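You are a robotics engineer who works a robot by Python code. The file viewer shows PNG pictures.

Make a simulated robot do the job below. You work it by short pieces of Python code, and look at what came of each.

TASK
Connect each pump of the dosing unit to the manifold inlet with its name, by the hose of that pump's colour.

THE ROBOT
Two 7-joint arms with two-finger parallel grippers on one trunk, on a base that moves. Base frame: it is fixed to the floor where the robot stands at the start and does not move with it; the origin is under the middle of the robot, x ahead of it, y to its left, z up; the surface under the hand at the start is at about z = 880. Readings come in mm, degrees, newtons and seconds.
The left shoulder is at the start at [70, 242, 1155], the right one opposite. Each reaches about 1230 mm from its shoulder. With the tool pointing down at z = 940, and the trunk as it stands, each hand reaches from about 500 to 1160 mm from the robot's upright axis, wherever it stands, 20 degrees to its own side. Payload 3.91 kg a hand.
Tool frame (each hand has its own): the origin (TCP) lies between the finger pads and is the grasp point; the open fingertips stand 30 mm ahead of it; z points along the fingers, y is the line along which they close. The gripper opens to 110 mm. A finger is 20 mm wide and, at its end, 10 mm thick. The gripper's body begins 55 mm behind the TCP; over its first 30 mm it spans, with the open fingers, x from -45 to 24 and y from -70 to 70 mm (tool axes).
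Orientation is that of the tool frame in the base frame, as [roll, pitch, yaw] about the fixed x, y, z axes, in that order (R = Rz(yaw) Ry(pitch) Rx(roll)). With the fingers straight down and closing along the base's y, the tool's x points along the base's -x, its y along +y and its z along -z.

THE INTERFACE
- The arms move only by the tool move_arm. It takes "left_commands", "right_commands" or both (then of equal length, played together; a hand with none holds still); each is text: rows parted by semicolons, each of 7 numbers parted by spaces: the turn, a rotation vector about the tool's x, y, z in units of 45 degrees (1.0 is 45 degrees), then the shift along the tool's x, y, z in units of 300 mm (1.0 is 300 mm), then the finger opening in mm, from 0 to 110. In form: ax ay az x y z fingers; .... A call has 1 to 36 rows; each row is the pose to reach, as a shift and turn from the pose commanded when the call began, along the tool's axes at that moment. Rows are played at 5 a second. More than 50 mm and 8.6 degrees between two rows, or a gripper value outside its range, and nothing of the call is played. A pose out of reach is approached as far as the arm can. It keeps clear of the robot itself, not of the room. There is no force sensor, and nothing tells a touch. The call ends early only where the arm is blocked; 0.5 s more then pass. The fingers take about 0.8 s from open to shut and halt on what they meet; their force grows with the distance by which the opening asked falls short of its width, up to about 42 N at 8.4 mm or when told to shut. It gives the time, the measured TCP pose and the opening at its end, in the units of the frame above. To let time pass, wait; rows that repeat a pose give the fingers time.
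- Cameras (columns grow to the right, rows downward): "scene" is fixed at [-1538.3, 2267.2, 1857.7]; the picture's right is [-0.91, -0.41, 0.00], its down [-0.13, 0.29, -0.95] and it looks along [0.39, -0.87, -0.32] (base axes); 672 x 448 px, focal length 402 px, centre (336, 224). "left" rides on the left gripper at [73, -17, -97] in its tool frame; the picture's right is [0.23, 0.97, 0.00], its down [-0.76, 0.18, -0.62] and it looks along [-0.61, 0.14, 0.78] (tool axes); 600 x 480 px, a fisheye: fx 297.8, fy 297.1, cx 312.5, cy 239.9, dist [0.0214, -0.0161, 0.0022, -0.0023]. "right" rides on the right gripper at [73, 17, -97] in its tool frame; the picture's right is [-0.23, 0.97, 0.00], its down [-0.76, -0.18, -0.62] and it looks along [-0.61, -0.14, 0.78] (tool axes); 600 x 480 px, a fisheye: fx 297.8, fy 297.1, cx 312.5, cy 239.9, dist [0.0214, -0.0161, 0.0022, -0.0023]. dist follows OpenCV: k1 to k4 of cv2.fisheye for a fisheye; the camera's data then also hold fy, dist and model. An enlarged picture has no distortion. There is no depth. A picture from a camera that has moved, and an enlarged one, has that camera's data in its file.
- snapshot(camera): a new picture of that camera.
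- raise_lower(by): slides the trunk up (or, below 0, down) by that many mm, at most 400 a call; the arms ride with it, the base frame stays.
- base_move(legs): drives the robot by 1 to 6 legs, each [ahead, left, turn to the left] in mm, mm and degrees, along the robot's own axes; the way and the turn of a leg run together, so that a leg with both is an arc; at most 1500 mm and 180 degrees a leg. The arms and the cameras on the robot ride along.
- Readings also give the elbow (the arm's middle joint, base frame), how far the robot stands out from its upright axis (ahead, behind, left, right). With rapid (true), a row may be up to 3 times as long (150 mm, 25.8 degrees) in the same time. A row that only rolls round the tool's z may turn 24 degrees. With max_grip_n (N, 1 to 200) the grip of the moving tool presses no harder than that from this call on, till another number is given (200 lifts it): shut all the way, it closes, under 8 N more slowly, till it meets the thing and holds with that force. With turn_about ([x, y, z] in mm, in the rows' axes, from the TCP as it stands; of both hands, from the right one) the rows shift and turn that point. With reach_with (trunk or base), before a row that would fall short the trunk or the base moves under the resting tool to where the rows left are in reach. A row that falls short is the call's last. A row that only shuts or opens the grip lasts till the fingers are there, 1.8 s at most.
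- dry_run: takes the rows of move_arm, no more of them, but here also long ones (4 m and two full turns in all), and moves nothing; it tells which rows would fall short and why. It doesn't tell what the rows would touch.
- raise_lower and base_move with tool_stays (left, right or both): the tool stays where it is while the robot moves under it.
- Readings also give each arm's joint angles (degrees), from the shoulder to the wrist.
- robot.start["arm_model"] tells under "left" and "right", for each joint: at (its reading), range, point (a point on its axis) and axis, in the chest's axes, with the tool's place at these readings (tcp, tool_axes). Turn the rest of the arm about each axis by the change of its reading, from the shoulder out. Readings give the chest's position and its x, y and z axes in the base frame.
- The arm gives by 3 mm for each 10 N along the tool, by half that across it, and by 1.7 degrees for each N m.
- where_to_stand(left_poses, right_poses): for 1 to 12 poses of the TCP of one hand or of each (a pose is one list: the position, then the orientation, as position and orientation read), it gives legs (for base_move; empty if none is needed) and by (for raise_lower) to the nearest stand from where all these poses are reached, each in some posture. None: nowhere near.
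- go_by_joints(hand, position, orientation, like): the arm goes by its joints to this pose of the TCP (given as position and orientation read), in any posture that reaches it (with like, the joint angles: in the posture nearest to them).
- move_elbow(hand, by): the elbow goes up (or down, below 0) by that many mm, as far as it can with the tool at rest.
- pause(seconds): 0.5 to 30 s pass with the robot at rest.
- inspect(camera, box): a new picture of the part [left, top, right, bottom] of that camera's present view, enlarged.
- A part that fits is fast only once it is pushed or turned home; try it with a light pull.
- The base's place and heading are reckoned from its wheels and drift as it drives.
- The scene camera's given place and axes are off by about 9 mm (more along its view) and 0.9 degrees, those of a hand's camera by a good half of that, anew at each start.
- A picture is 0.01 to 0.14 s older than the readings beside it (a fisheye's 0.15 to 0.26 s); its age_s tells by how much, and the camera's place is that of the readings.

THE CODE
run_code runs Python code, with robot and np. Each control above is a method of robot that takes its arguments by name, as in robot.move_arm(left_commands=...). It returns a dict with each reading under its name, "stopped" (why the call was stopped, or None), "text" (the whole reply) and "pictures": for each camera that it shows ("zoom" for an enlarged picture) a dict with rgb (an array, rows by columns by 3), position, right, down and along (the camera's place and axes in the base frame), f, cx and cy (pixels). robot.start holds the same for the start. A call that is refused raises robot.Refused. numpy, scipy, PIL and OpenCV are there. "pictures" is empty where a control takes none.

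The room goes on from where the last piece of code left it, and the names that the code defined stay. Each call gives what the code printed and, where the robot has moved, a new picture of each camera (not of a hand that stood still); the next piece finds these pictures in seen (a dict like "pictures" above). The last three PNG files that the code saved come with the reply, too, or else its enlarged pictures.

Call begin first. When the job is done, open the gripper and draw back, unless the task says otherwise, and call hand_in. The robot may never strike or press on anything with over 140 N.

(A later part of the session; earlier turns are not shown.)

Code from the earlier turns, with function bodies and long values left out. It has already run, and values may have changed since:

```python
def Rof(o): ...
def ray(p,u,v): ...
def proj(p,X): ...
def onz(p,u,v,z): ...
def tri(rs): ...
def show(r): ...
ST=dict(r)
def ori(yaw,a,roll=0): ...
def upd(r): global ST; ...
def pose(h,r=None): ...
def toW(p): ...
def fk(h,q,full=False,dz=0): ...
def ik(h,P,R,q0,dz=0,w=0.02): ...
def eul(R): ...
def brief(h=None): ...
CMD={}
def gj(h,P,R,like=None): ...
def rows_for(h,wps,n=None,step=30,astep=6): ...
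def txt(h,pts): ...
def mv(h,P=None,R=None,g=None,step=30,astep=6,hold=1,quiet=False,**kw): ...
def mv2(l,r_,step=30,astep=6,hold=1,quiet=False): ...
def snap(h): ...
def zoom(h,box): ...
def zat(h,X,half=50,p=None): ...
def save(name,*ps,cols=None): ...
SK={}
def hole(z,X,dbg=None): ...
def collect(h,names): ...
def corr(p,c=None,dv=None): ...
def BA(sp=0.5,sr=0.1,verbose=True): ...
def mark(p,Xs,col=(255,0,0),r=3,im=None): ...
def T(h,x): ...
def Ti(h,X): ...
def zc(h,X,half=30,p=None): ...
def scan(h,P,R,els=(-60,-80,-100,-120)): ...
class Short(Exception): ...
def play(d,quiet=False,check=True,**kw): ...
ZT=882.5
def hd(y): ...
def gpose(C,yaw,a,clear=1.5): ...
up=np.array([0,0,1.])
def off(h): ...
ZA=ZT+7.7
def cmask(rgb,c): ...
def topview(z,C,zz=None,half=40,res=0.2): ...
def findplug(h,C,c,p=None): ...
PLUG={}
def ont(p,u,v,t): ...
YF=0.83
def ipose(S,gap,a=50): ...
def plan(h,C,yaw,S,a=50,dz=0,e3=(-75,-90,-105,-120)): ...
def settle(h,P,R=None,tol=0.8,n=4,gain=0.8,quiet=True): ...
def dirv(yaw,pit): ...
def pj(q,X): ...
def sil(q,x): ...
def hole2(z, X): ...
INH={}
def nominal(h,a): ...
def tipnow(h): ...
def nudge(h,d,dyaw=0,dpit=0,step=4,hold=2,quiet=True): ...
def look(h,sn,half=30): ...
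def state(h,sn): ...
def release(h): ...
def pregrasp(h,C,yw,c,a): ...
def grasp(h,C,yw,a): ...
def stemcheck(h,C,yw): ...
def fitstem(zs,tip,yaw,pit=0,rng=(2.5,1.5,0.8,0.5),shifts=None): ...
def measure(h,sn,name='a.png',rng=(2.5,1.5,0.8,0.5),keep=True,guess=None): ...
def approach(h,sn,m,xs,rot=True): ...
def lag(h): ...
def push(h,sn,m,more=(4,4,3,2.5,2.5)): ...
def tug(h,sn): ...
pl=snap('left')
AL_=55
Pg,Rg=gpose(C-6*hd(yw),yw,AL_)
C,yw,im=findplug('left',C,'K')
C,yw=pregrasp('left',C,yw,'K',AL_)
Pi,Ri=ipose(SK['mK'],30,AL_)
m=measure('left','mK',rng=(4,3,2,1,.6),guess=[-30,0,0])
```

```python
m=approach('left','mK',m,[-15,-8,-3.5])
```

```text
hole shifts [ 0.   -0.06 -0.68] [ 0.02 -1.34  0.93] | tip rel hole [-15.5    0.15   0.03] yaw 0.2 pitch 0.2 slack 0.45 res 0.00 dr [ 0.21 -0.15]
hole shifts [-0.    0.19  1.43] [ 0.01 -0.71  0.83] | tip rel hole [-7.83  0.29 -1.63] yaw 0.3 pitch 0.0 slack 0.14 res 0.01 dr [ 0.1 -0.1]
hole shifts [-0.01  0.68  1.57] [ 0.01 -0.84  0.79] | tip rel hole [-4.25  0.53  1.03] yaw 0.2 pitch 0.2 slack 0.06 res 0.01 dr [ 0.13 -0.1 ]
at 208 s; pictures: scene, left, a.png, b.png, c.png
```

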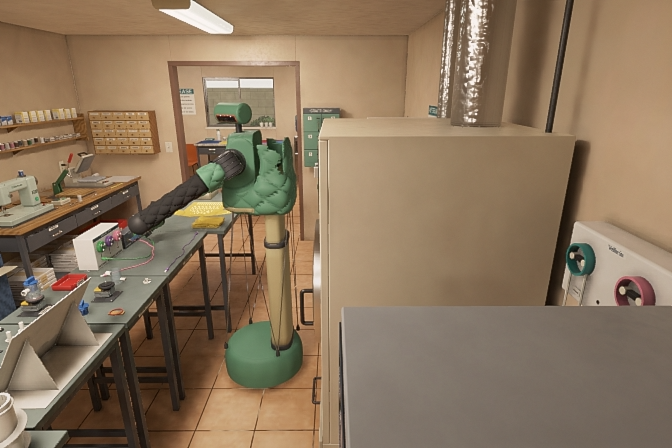

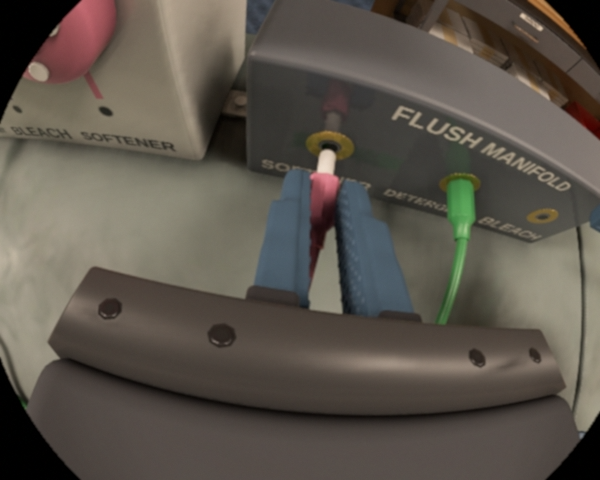

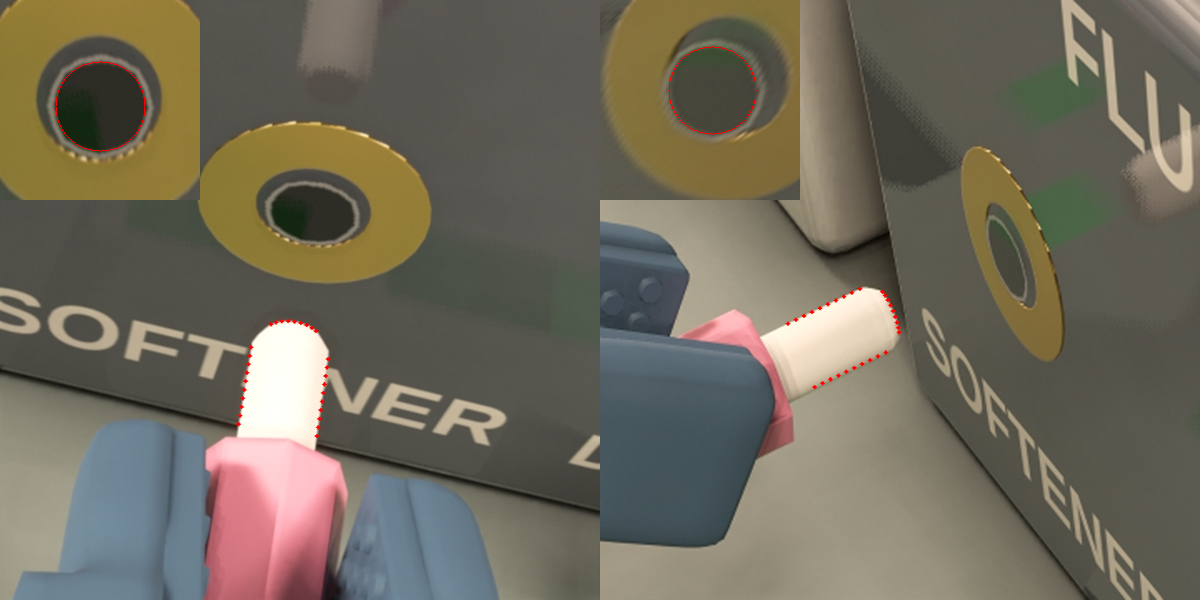

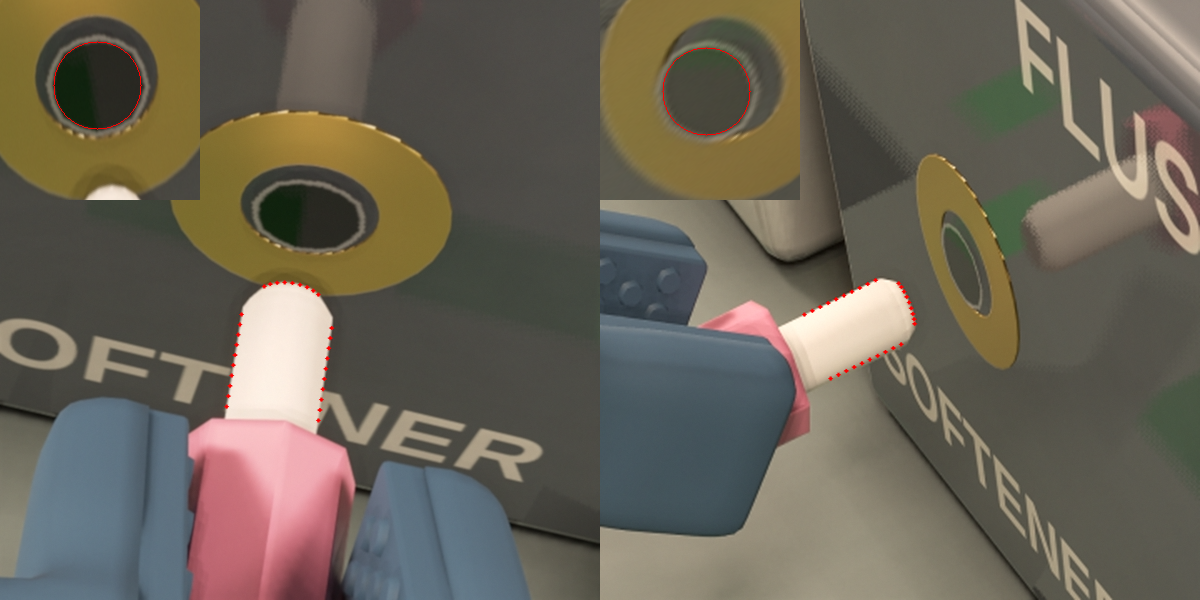

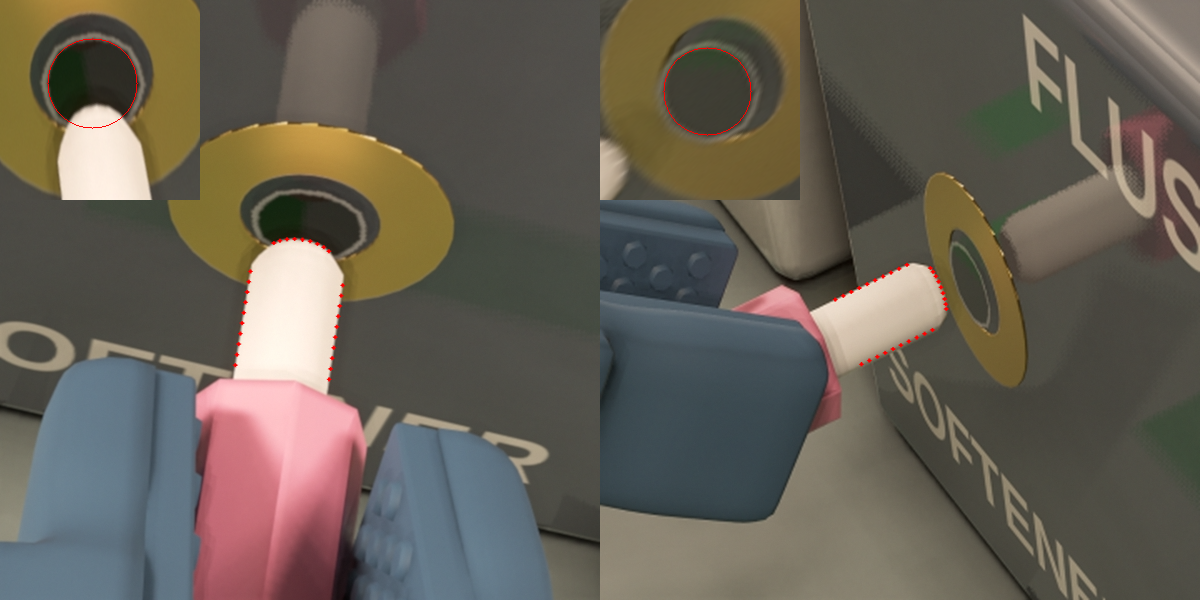

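```python
push('left','mK',m)
```

```text
tip by readings [1.11 0.6  3.16] lag [ 2.37 -0.03  0.1 ] gap 14.4
tip by readings [6.94 0.83 2.08] lag [ 1.01 -0.01  1.1 ] gap 14.1
tip by readings [ 9.71 -0.31  1.69] lag [2.22 0.87 1.4 ] gap 14.1
tip by readings [11.56 -0.37  1.61] lag [4.33 1.1  1.4 ] gap 14.1
tip by readings [11.75  0.08  1.52] lag [7.12 0.65 1.4 ] gap 14.1
tip by readings [15.57  0.16  1.91] lag [5.82 0.58 1.1 ] gap 14.1
tip by readings [15.68  0.23  2.03] lag [8.18 0.75 0.9 ] gap 14.1
at 215 s; pictures: scene, left, a.png, b.png
```

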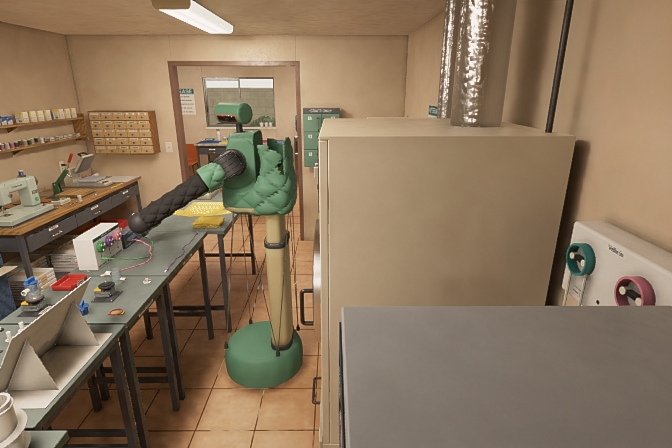

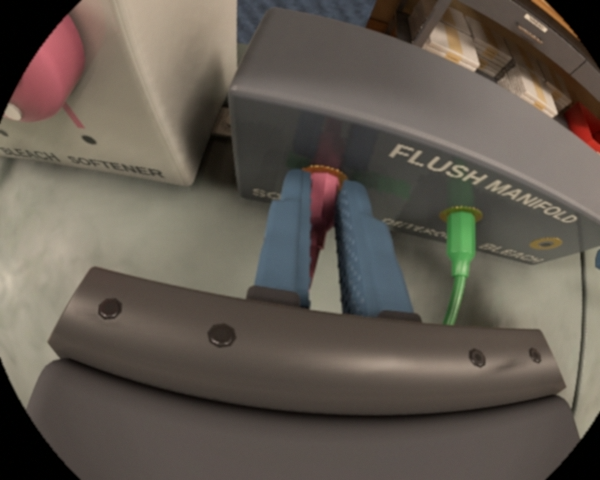

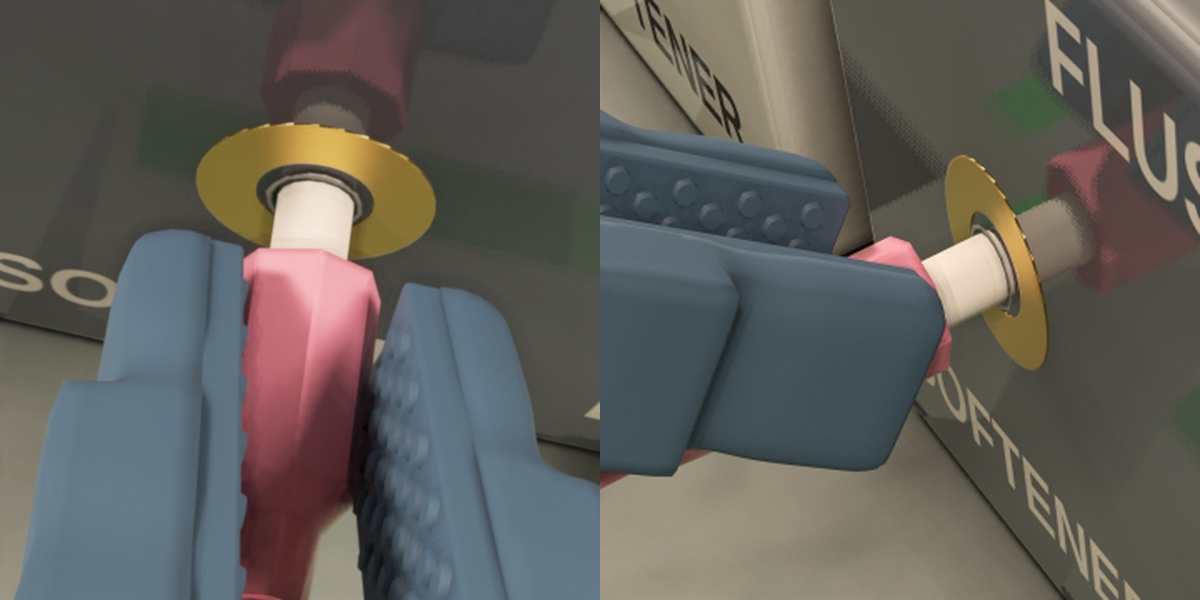

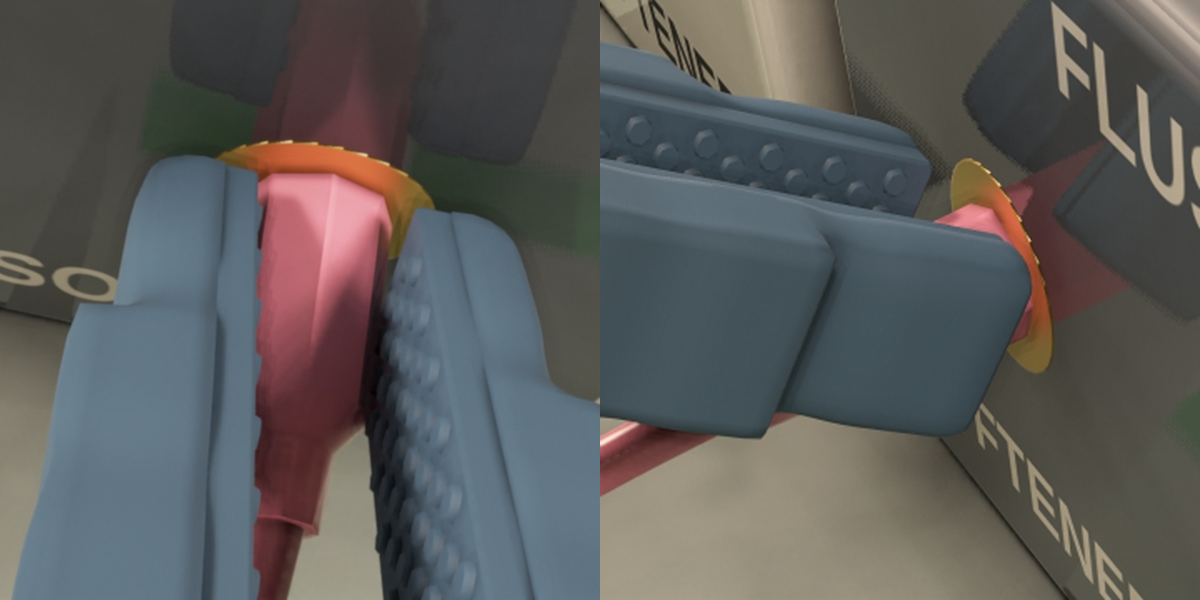

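```python
if tug('left','mK'):
    release('left')
    save('b.png',zc('right',SK['mK']-15*hd(YF),30))
    mv('left',[610,420,1170],ori(0,45),g=100,hold=2)
```

```text
tip by readings [15.56  0.13  2.01] lag [-3.18  0.27  1.5 ] gap 14.1
moved under pull -0.32
tip by readings [15.53  0.26  2.01] lag [2.19 0.22 1.  ] gap 14.1
left [ 791.8  276.7 1022.7] err [2.  0.6 1.3] [-0.   0.2 -0.1] gap 34.3 q [ 61.  25. -94. 106.   4. -82. -86.] el [ 538.  762. 1225.] t 222.7
left [ 614.   420.6 1168.5] err [ 4.   0.6 -1.5] [-0.1  0.1  0. ] gap 99.9 q [ 66.  45. -89. 140.  21. -95. -89.] el [ 471.  922. 1300.] t 225.8
at 226 s; pictures: scene, left, a.png, b.png
```

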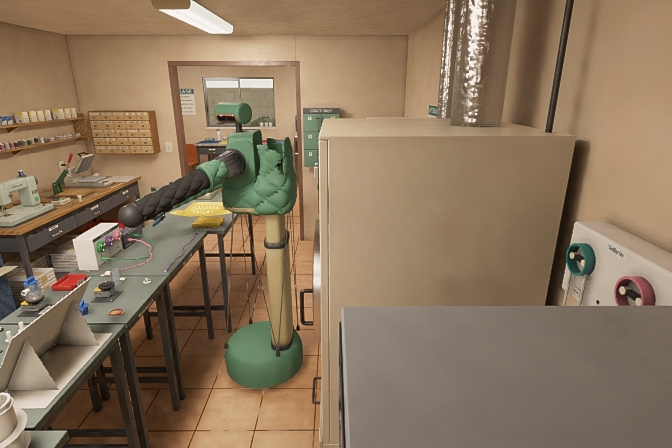

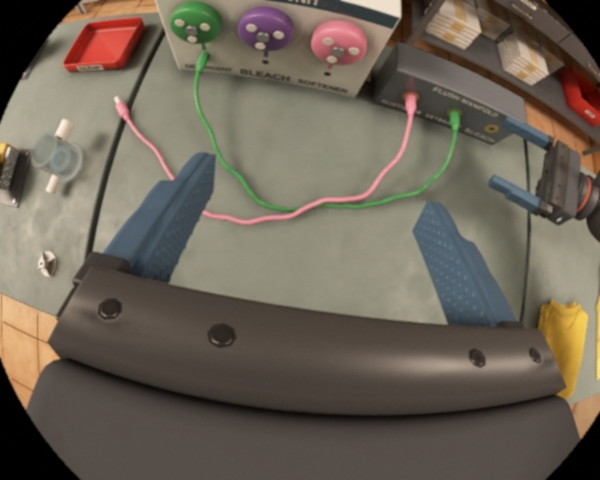

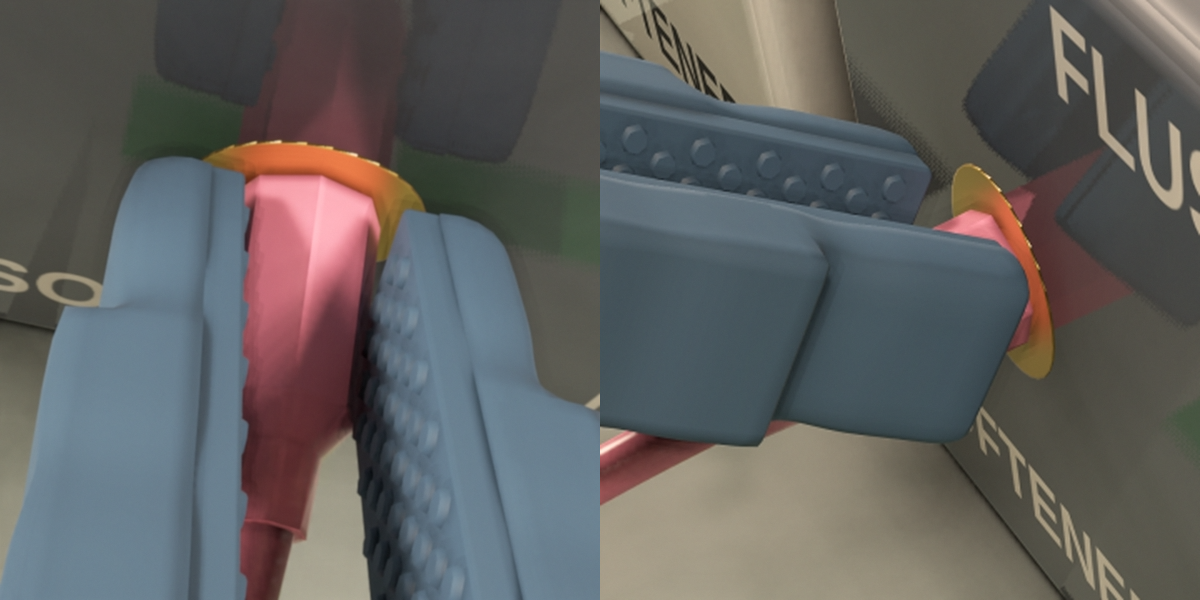

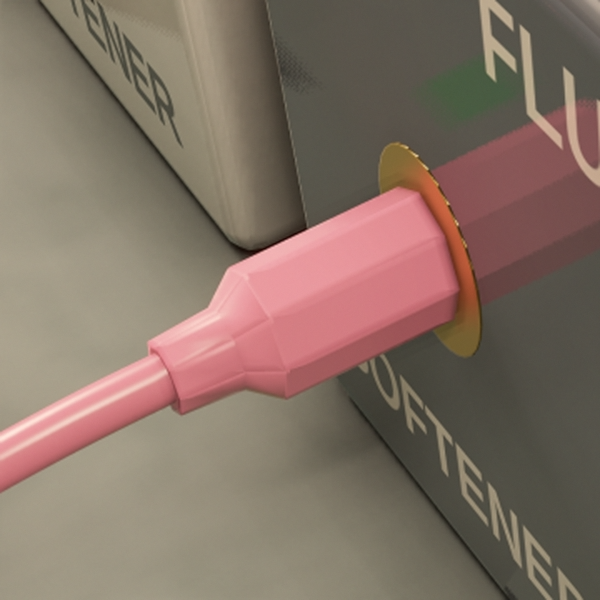

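```python
pl=snap('left');C,yw,im0=findplug('left',onz(corr(pl),123,111,ZA),'K',pl);print(C,yw)
mv('left',[700,620,1190],ori(-10,50),quiet=True)
gj('left',[730,840,1150],ori(-85,55),like=[58,75,-72,92,-45,66,-88])
mv('right',[720,60,1170],ori(72,60),quiet=True)
gj('right',[700,340,1160],ori(30,50),like=[84,42,-108,124,20,-50,-100])
A=49
Pg,Rg=gpose(C-6*hd(yw),yw,A)
mv('right',Pg-30*hd(yw)+100*up,Rg,g=60,hold=2)
mv('left',[770,850,1080],ori(-90,58),hold=2)
C,yw,im=findplug('right',C,'K');print(C,yw)
save('a.png',im0,im)
```

```text
[782.43 705.96 890.2 ] -141.69287478298202
left [ 728.5  841.1 1150.7] z [ 0.07 -0.82 -0.57] y [-1.   -0.09  0.  ] gap 99.9 q [55.4, 76.8, -70.4, 92.9, -41.0, 65.3, -90.3] el [ 229. 1087. 1390.]
t 233.2 stopped None
right [ 698.3  338.7 1161.4] z [ 0.66  0.38 -0.64] y [ 0.5  -0.87  0.  ] gap 99.9 q [84.5, 38.2, -107.2, 127.3, 21.6, -60.0, -97.3] el [ 544. -222. 1415.]
t 238.7 stopped None
Traceback (most recent call last):
  File "code48", line 9, in <module>
    mv('right',Pg-30*hd(yw)+100*up,Rg,g=60,hold=2)
    ~~^^^^^^^^^^^^^^^^^^^^^^^^^^^^^^^^^^^^^^^^^^^^
  File "code9", line 35, in mv
    return play({h:v+[v[-1]]*hold},quiet,**kw)
  File "code16", line 10, in play
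    if any('short' in k for k in dr): raise Short(dr['text'])
                                      ^^^^^^^^^^^^^^^^^^^^^^^
Short: right hand would fall short: row 21, 22, 23, 24, 25, 26, 27, 28, 29, 30, 31 (row 21: joint 2, 6 at its end (1 is at the shoulder); short by 16.0 mm and 6.0 degrees; no clear posture reaches the last pose from here; it does with the base 141.0 mm ahead and 141.0 to the left and the trunk moved by -150.0; with reach_with the robot looks for a place from which the rows are in reach)
at 239 s; pictures: scene, right, left, 530_zoom.png
```

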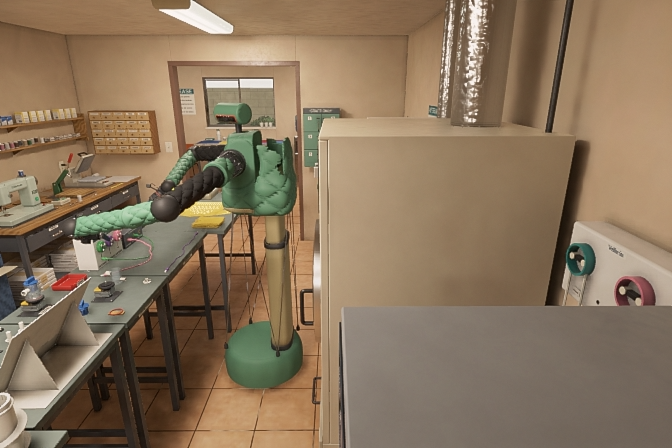

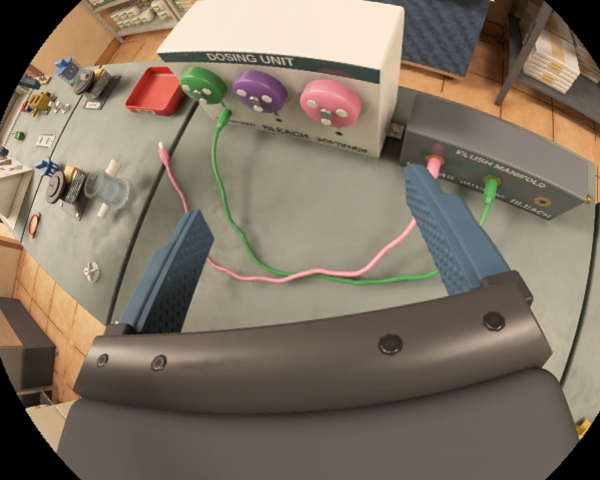

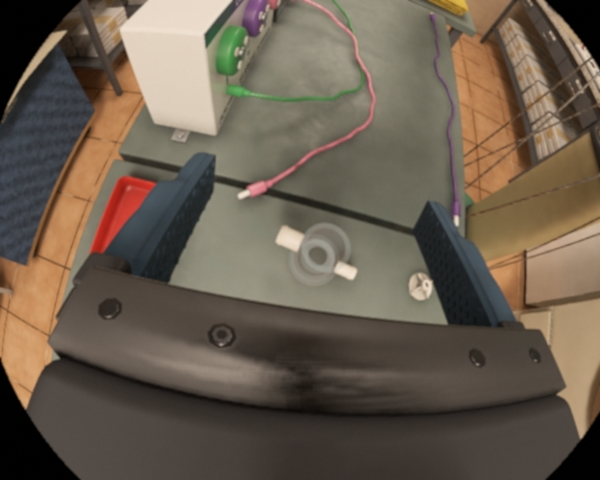

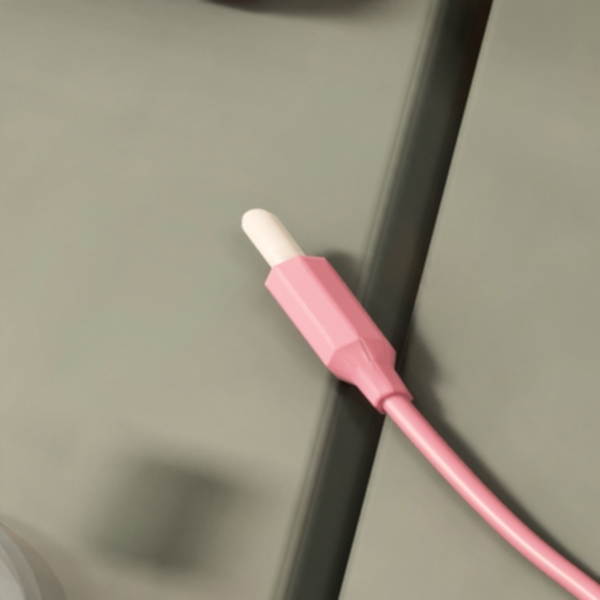

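```python
pl=snap('left');C,yw,im0=findplug('left',onz(corr(pl),257,189,ZA),'K',pl);print(C,yw)
assert 20<yw<70
Pg,Rg=gpose(C-6*hd(yw),yw,A)
mv('right',Pg-30*hd(yw)+100*up,Rg,g=60,hold=2)
mv('left',[780,860,1070],ori(-90,58),hold=2)
C,yw,im=findplug('right',C,'K');print(C,yw)
x=stemcheck('right',C,yw)
save('a.png',im0,im);save('b.png',zc('left',C,35),zc('right',C,45))
```

```text
[790.16 712.25 890.2 ] 45.105971306991485
right [ 754.1  675.6 1012. ] err [ 0.1 -0.4  0.8] [-0.3  0.3 -0.2] gap 60.2 q [  75.    2. -109.   88.   24.  -45. -105.] el [ 618.   98. 1314.] t 242.0
left [ 778.9  858.3 1070.6] err [-1.1 -1.7  0.6] [-0.   0.2  0.1] gap 99.9 q [  53.   68.  -70.   78.  -40.   73. -100.] el [ 292. 1056. 1334.] t 243.5
[792.12 712.15 890.2 ] 46.81124142265309
stem [809.89 730.92 892.85  45.71   7.86   1.04   0.15   0.13] 0.0 centre [791.42 711.23 892.85]
at 244 s; pictures: scene, right, left, a.png, b.png
```

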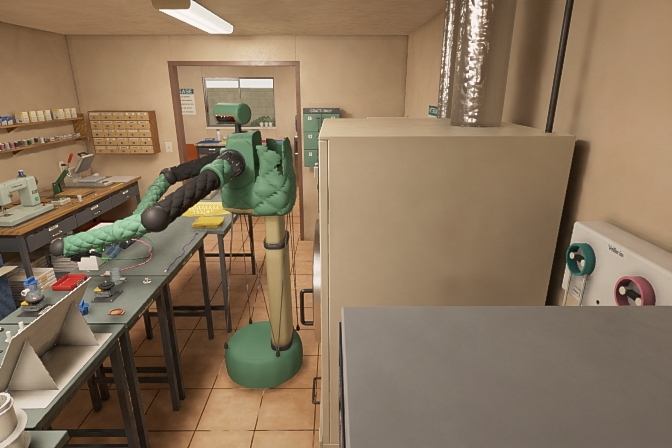

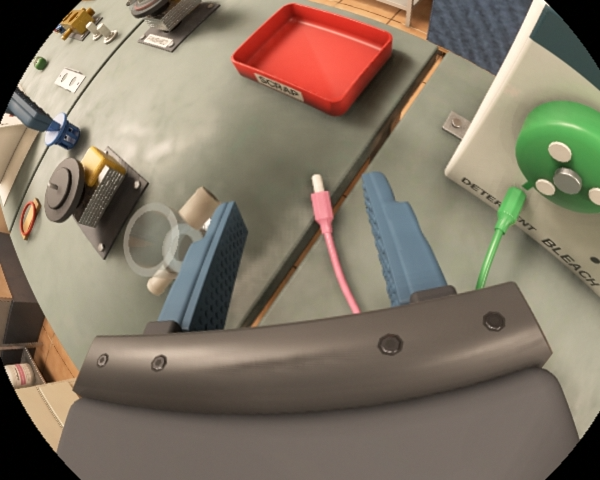

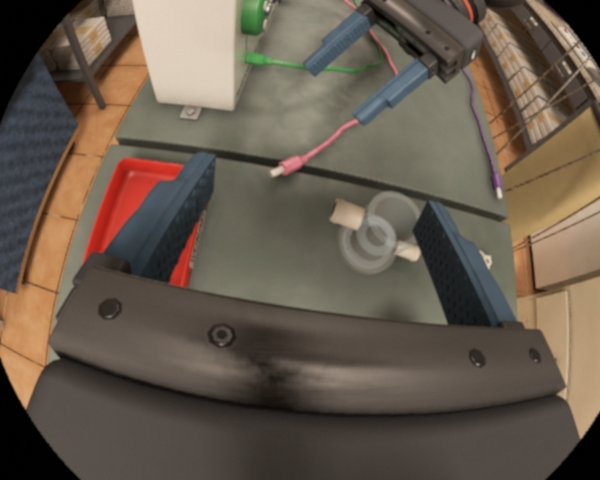

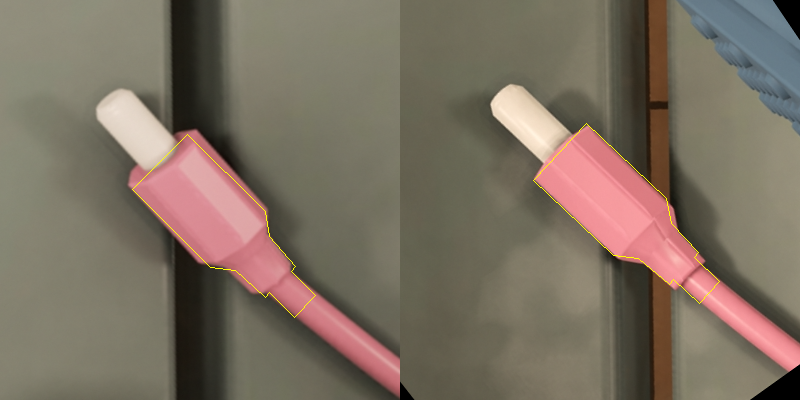

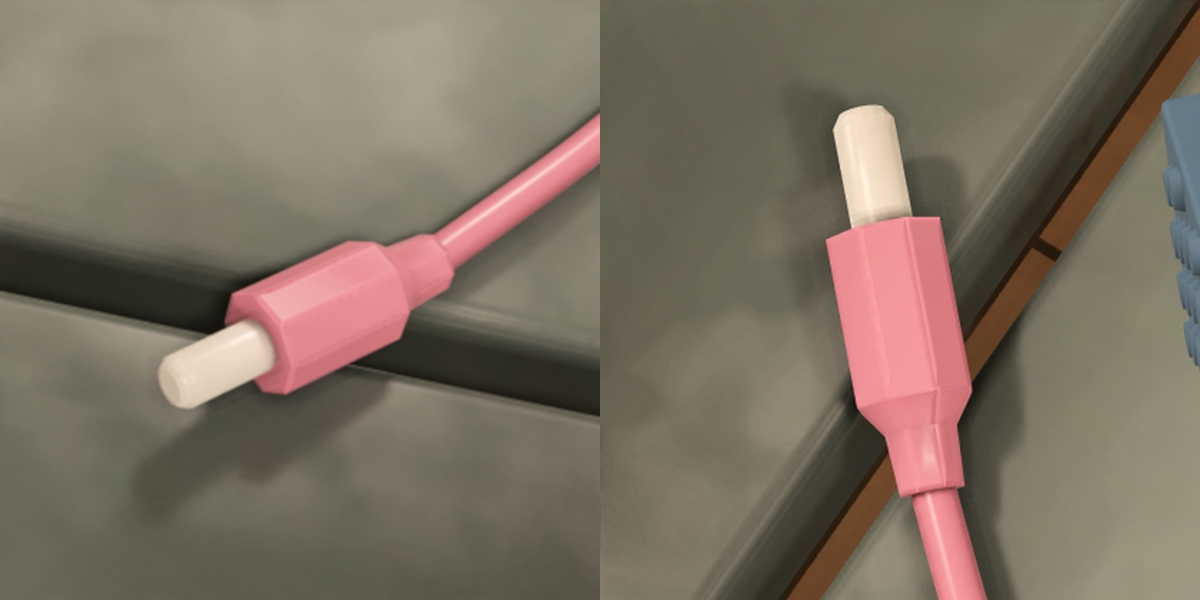

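```python
ql,qr=corr(snap('left')),corr(snap('right'))
print('rim',tri([ray(ql,393,218),ray(qr,152,239)]),'port',tri([ray(ql,337,210),ray(qr,205,194)]),'base',onz(ql,365,248,ZT))
Pg,Rg=gpose(C-6*hd(yw),yw,A)
for x_ in(-45,24):
    for y_ in(-70,70):
        for z_ in(-55,-85): print(x_,y_,z_,(Pg+Rg@[x_,y_,z_]).round())
```

```text
rim (array([693.55, 784.99, 954.7 ]), [0.2978824522758987, 0.2978824522759584]) port (array([742.54, 780.19, 936.92]), [0.5145494562552393, 0.5145494562554288]) base [693.34 791.36 882.5 ]
-45 -70 -55 [678. 693. 913.]
-45 -70 -85 [662. 676. 933.]
-45 70 -55 [780. 597. 913.]
-45 70 -85 [765. 580. 933.]
24 -70 -55 [709. 726. 965.]
24 -70 -85 [693. 709. 985.]
24 70 -55 [811. 630. 965.]
24 70 -85 [796. 613. 985.]
at 244 s; pictures: none, as the robot has not moved
```

```python
C,yw=pregrasp('right',C,yw,'K',A)
x=stemcheck('right',C,yw)
```

```text
right [776.4 697.  946.6] err [-1.2  0.4  0.4] [-0.1  0.1 -0. ] gap 29.9 q [  71.   -1. -110.   78.   22.  -38. -106.] el [ 608.  131. 1282.] t 244.9
right [777.8 696.5 918.8] err [-0.9  0.2 -0.4] [-0.1  0.   0. ] gap 29.9 q [  69.   -2. -111.   76.   20.  -36. -106.] el [ 599.  135. 1262.] t 245.9
[791.9  710.65 890.2 ] 47.65682826404944
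stem [810.9  730.23 890.74  45.59   8.31  -0.67   0.11   0.19] 0.01 centre [792.71 710.28 890.74]
at 246 s; pictures: scene, right, a.png
```

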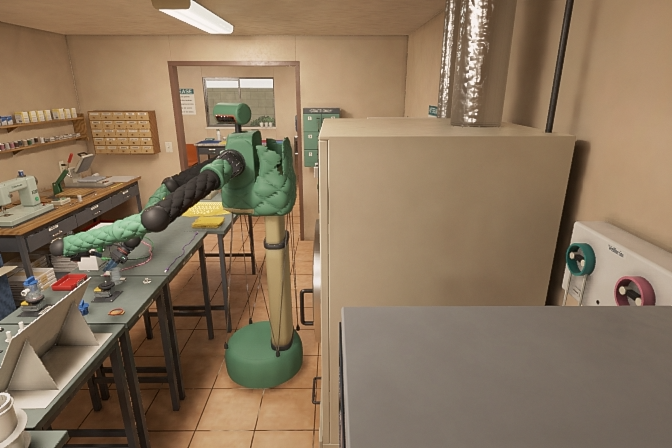

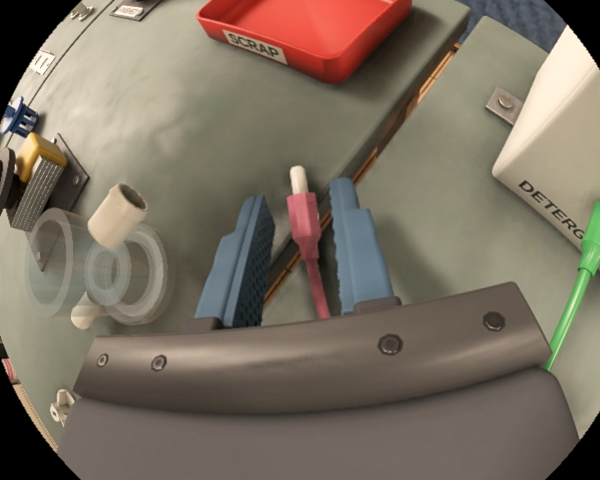

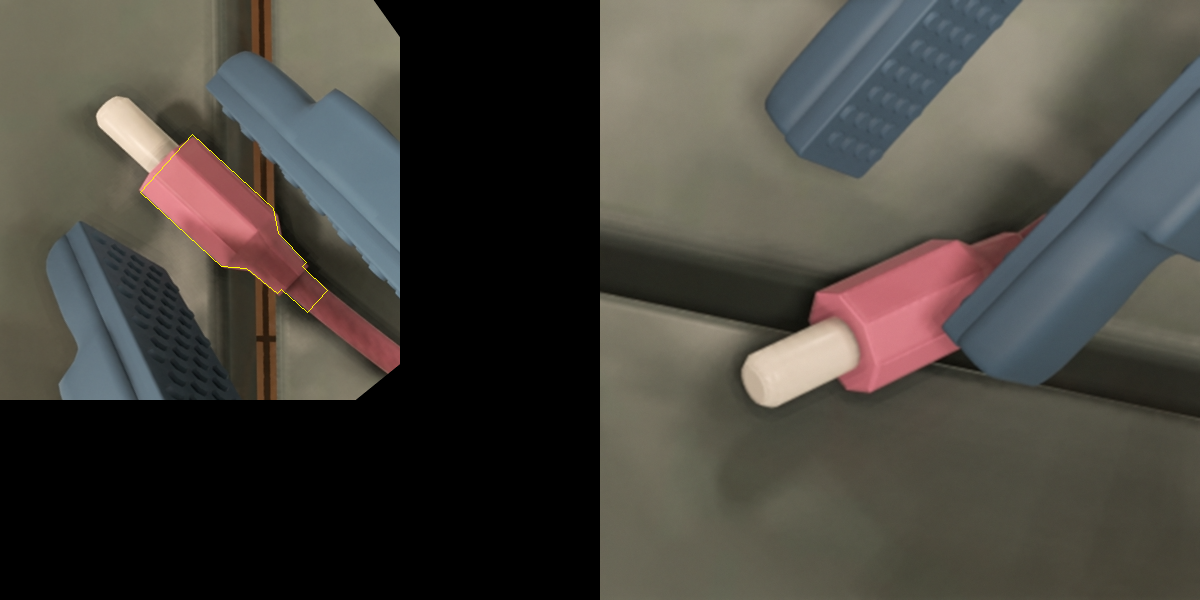

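```python
A=55;C=np.array([792.5,710.4,ZA]);yw=46.5
Pg,Rg=gpose(C-5.5*hd(yw),yw,A);Pg=Pg-2.5*up
mv('right',Pg+9*up,Rg,step=5,astep=3,hold=1)
mv('right',Pg+off('right'),Rg,step=3,hold=2)
print(pose('right')[0]-Pg)
mv('right',g=0,hold=3);nominal('right',A)
mv('right',CMD['right'][0]+[0,0,25],step=8,hold=2)
tip,d=tipnow('right')
x,e,ims=fitstem([zc('right',tip-10*d,50),zc('left',tip-10*d,25)],tip+4*up,yw,8,rng=(4,3,2,1,.6));print(x,e)
P,R=pose('right');print(R.T@(x[:3]-P),INH['right'])
save('a.png',*ims)
```

```text
right [778.4 693.4 916.4] err [ 1.1 -1.   0.5] [-0.   0.1  0.1] gap 29.9 q [  65.    0. -107.   76.    8.  -36. -102.] el [ 581.  121. 1224.] t 247.0
right [775.9 693.1 906.1] err [-0.3 -2.2 -0.3] [-0.1  0.1 -0.1] gap 29.9 q [  64.   -0. -107.   75.    7.  -35. -102.] el [ 579.  122. 1220.] t 248.4
[-1.44 -1.25 -0.8 ]
right [776.2 693.2 906.4] err [ 0.  -2.2  0. ] [0.  0.2 0.2] gap 13.4 q [  64.   -0. -107.   75.    7.  -35. -102.] el [ 579.  124. 1221.] t 249.8
right [775.7 696.6 930.2] err [-0.5  1.3 -1.2] [0.  0.2 0.2] gap 13.4 q [  66.    0. -107.   78.    9.  -37. -102.] el [ 588.  121. 1235.] t 251.1
[812.81 734.05 917.77  46.52   6.8   -0.16   0.15   0.13] 0.002838919742068083
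[20.13  1.33 50.26] (array([12.71,  0.  , 51.63]), array([0.57, 0.  , 0.82]))
at 251 s; pictures: scene, right, a.png
```

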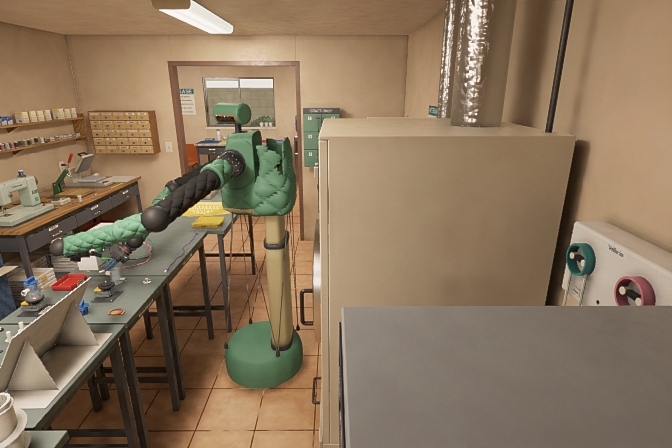

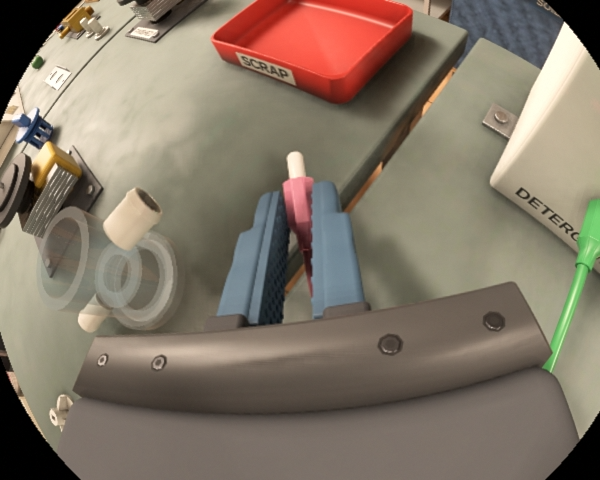

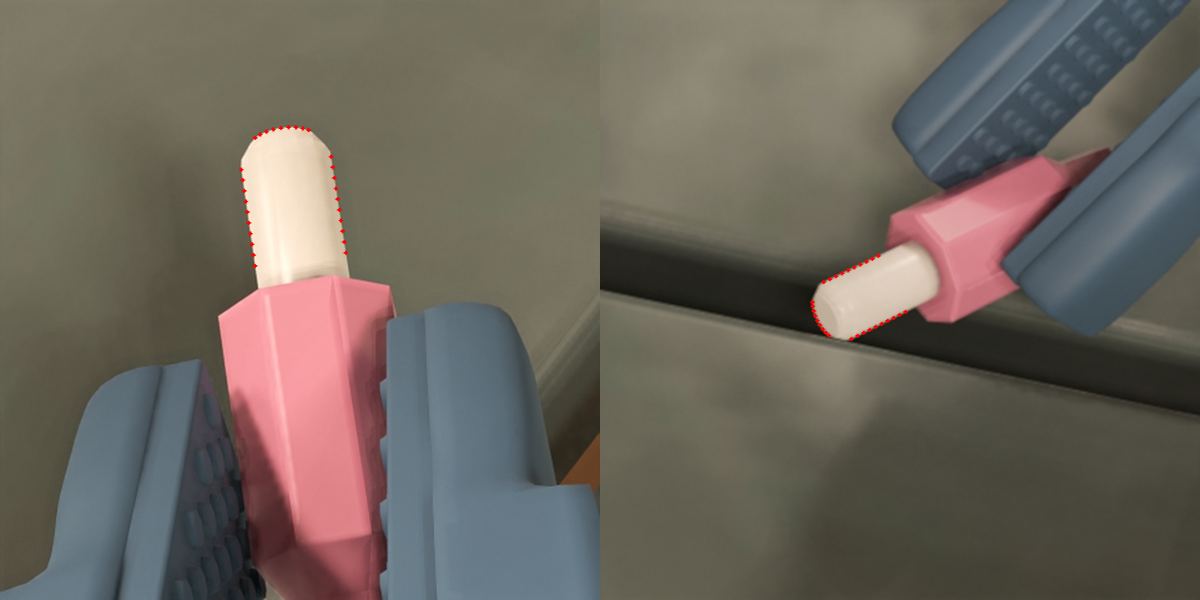

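```python
INH['right']=(R.T@(x[:3]-P),R.T@dirv(*x[3:5]))
def ipose2(h,sn,gap):
    t_,d_=INH[h];a=np.degrees(np.arctan2(d_[2],d_[0]));R=ori(YF,a)
    return SK[sn]-hd(YF)*gap-R@t_,R,a
Pi,Ri,a_=ipose2('right','dK',30);print(Pi,a_)
mv('right',[750,680,1000],ori(40,53),step=12,hold=0)
mv('right',[745,560,1000],ori(15,50),step=12,astep=4,hold=0)
mv('right',[755,410,990],Ri,step=12,astep=4,hold=0)
mv('right',Pi,Ri,step=10,hold=2)
mv('left',[765,620,1080],ori(-75,62),step=25,quiet=True)
mv('left',[765,555,1005],ori(-68,68),step=20,hold=3)
m=measure('right','dK',rng=(4,3,2,1,.6),guess=[-30,0,0])
```

```text
[795.62 408.62 950.96] 48.09921149999652
right [748.3 680.  998.4] err [-1.7  0.  -1.6] [-0.  -0.  -0.1] gap 13.5 q [  70.    2. -105.   88.   14.  -50. -100.] el [ 601.   98. 1271.] t 253.0
right [ 745.3  560.8 1001.3] err [0.3 0.8 1.3] [-0.  -0.1 -0.2] gap 13.4 q [  66.   10. -102.   98.   12.  -74.  -88.] el [ 589.   30. 1244.] t 255.6
right [753.9 411.1 990.2] err [-1.1  1.1  0.2] [-0.3 -0.2 -0.1] gap 13.6 q [  65.   22. -101.  105.   12.  -81.  -82.] el [ 566.  -78. 1239.] t 258.9
right [795.2 408.5 952.7] err [-0.4 -0.1  1.7] [ 0.1  0.  -0.2] gap 13.5 q [  64.   20. -101.   98.   11.  -75.  -83.] el [ 562.  -70. 1230.] t 260.7
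left [ 764.3  556.9 1004.2] err [-0.7  1.9 -0.8] [0.1 0.3 0.2] gap 99.9 q [ 42.  58. -70. 100. -45.  25. -82.] el [ 314. 1008. 1242.] t 265.2
hole shifts [ 0.01 -0.49  0.3 ] [-0.06  3.83  0.79] | tip rel hole [-32.67   0.94   2.06] yaw 0.4 pitch -0.2 slack -0.06 res 0.01 dr [ 0.1  -0.05]
at 265 s; pictures: scene, right, left, a.png
```

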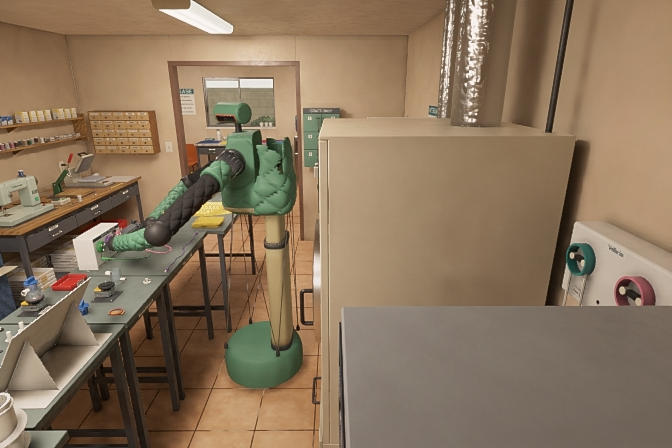

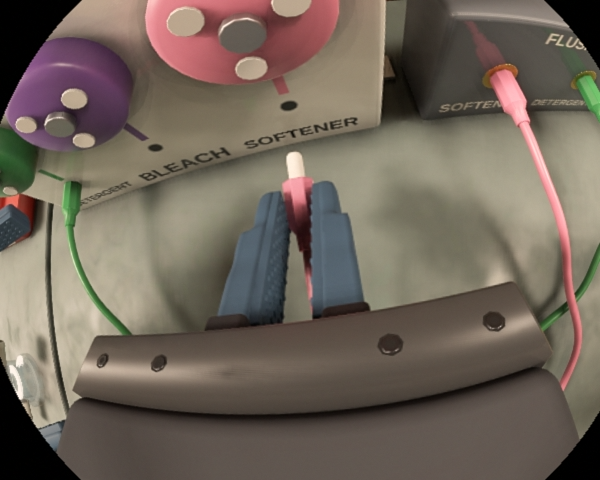

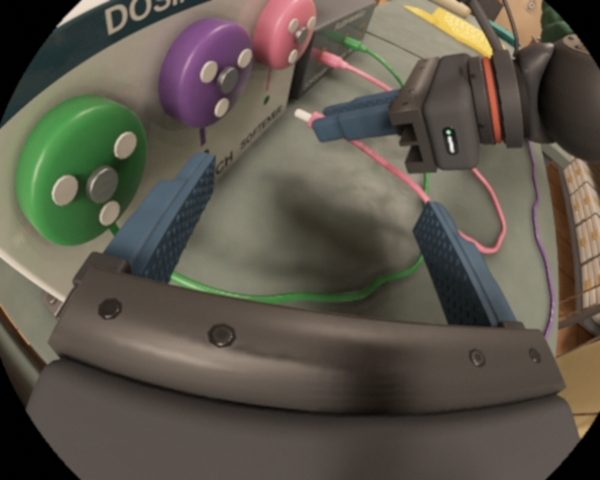

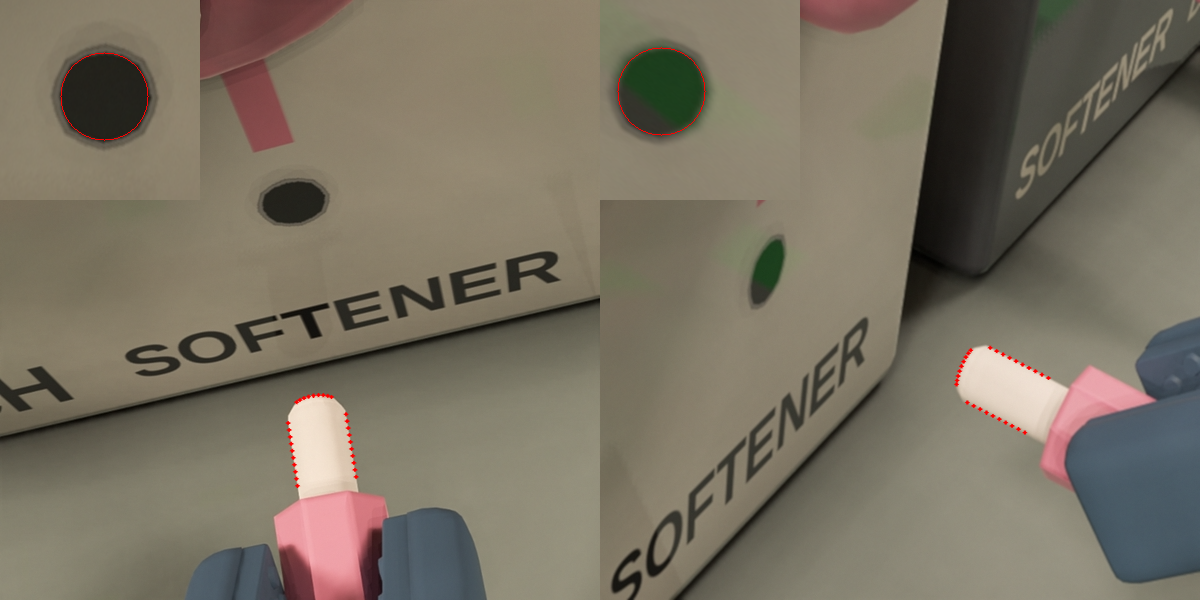

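```python
m=approach('right','dK',m,[-16,-8,-4])
```

```text
hole shifts [ 0.02 -1.44  2.67] [-0.03  1.9   0.8 ] | tip rel hole [-15.49   0.33  -2.62] yaw 0.1 pitch 0.4 slack 0.10 res 0.01 dr [0.08 0.04]
hole shifts [ 0.02 -1.16  1.57] [-0.03  1.95  0.86] | tip rel hole [-8.9   0.09 -0.06] yaw 0.0 pitch 0.3 slack 0.02 res 0.01 dr [0.09 0.03]
hole shifts [ 0.04 -2.48  1.37] [-0.02  1.52  0.69] | tip rel hole [-3.05  0.61 -0.4 ] yaw 0.1 pitch 0.2 slack -0.05 res 0.01 dr [0.07 0.04]
at 269 s; pictures: scene, right, a.png, b.png, c.png
```

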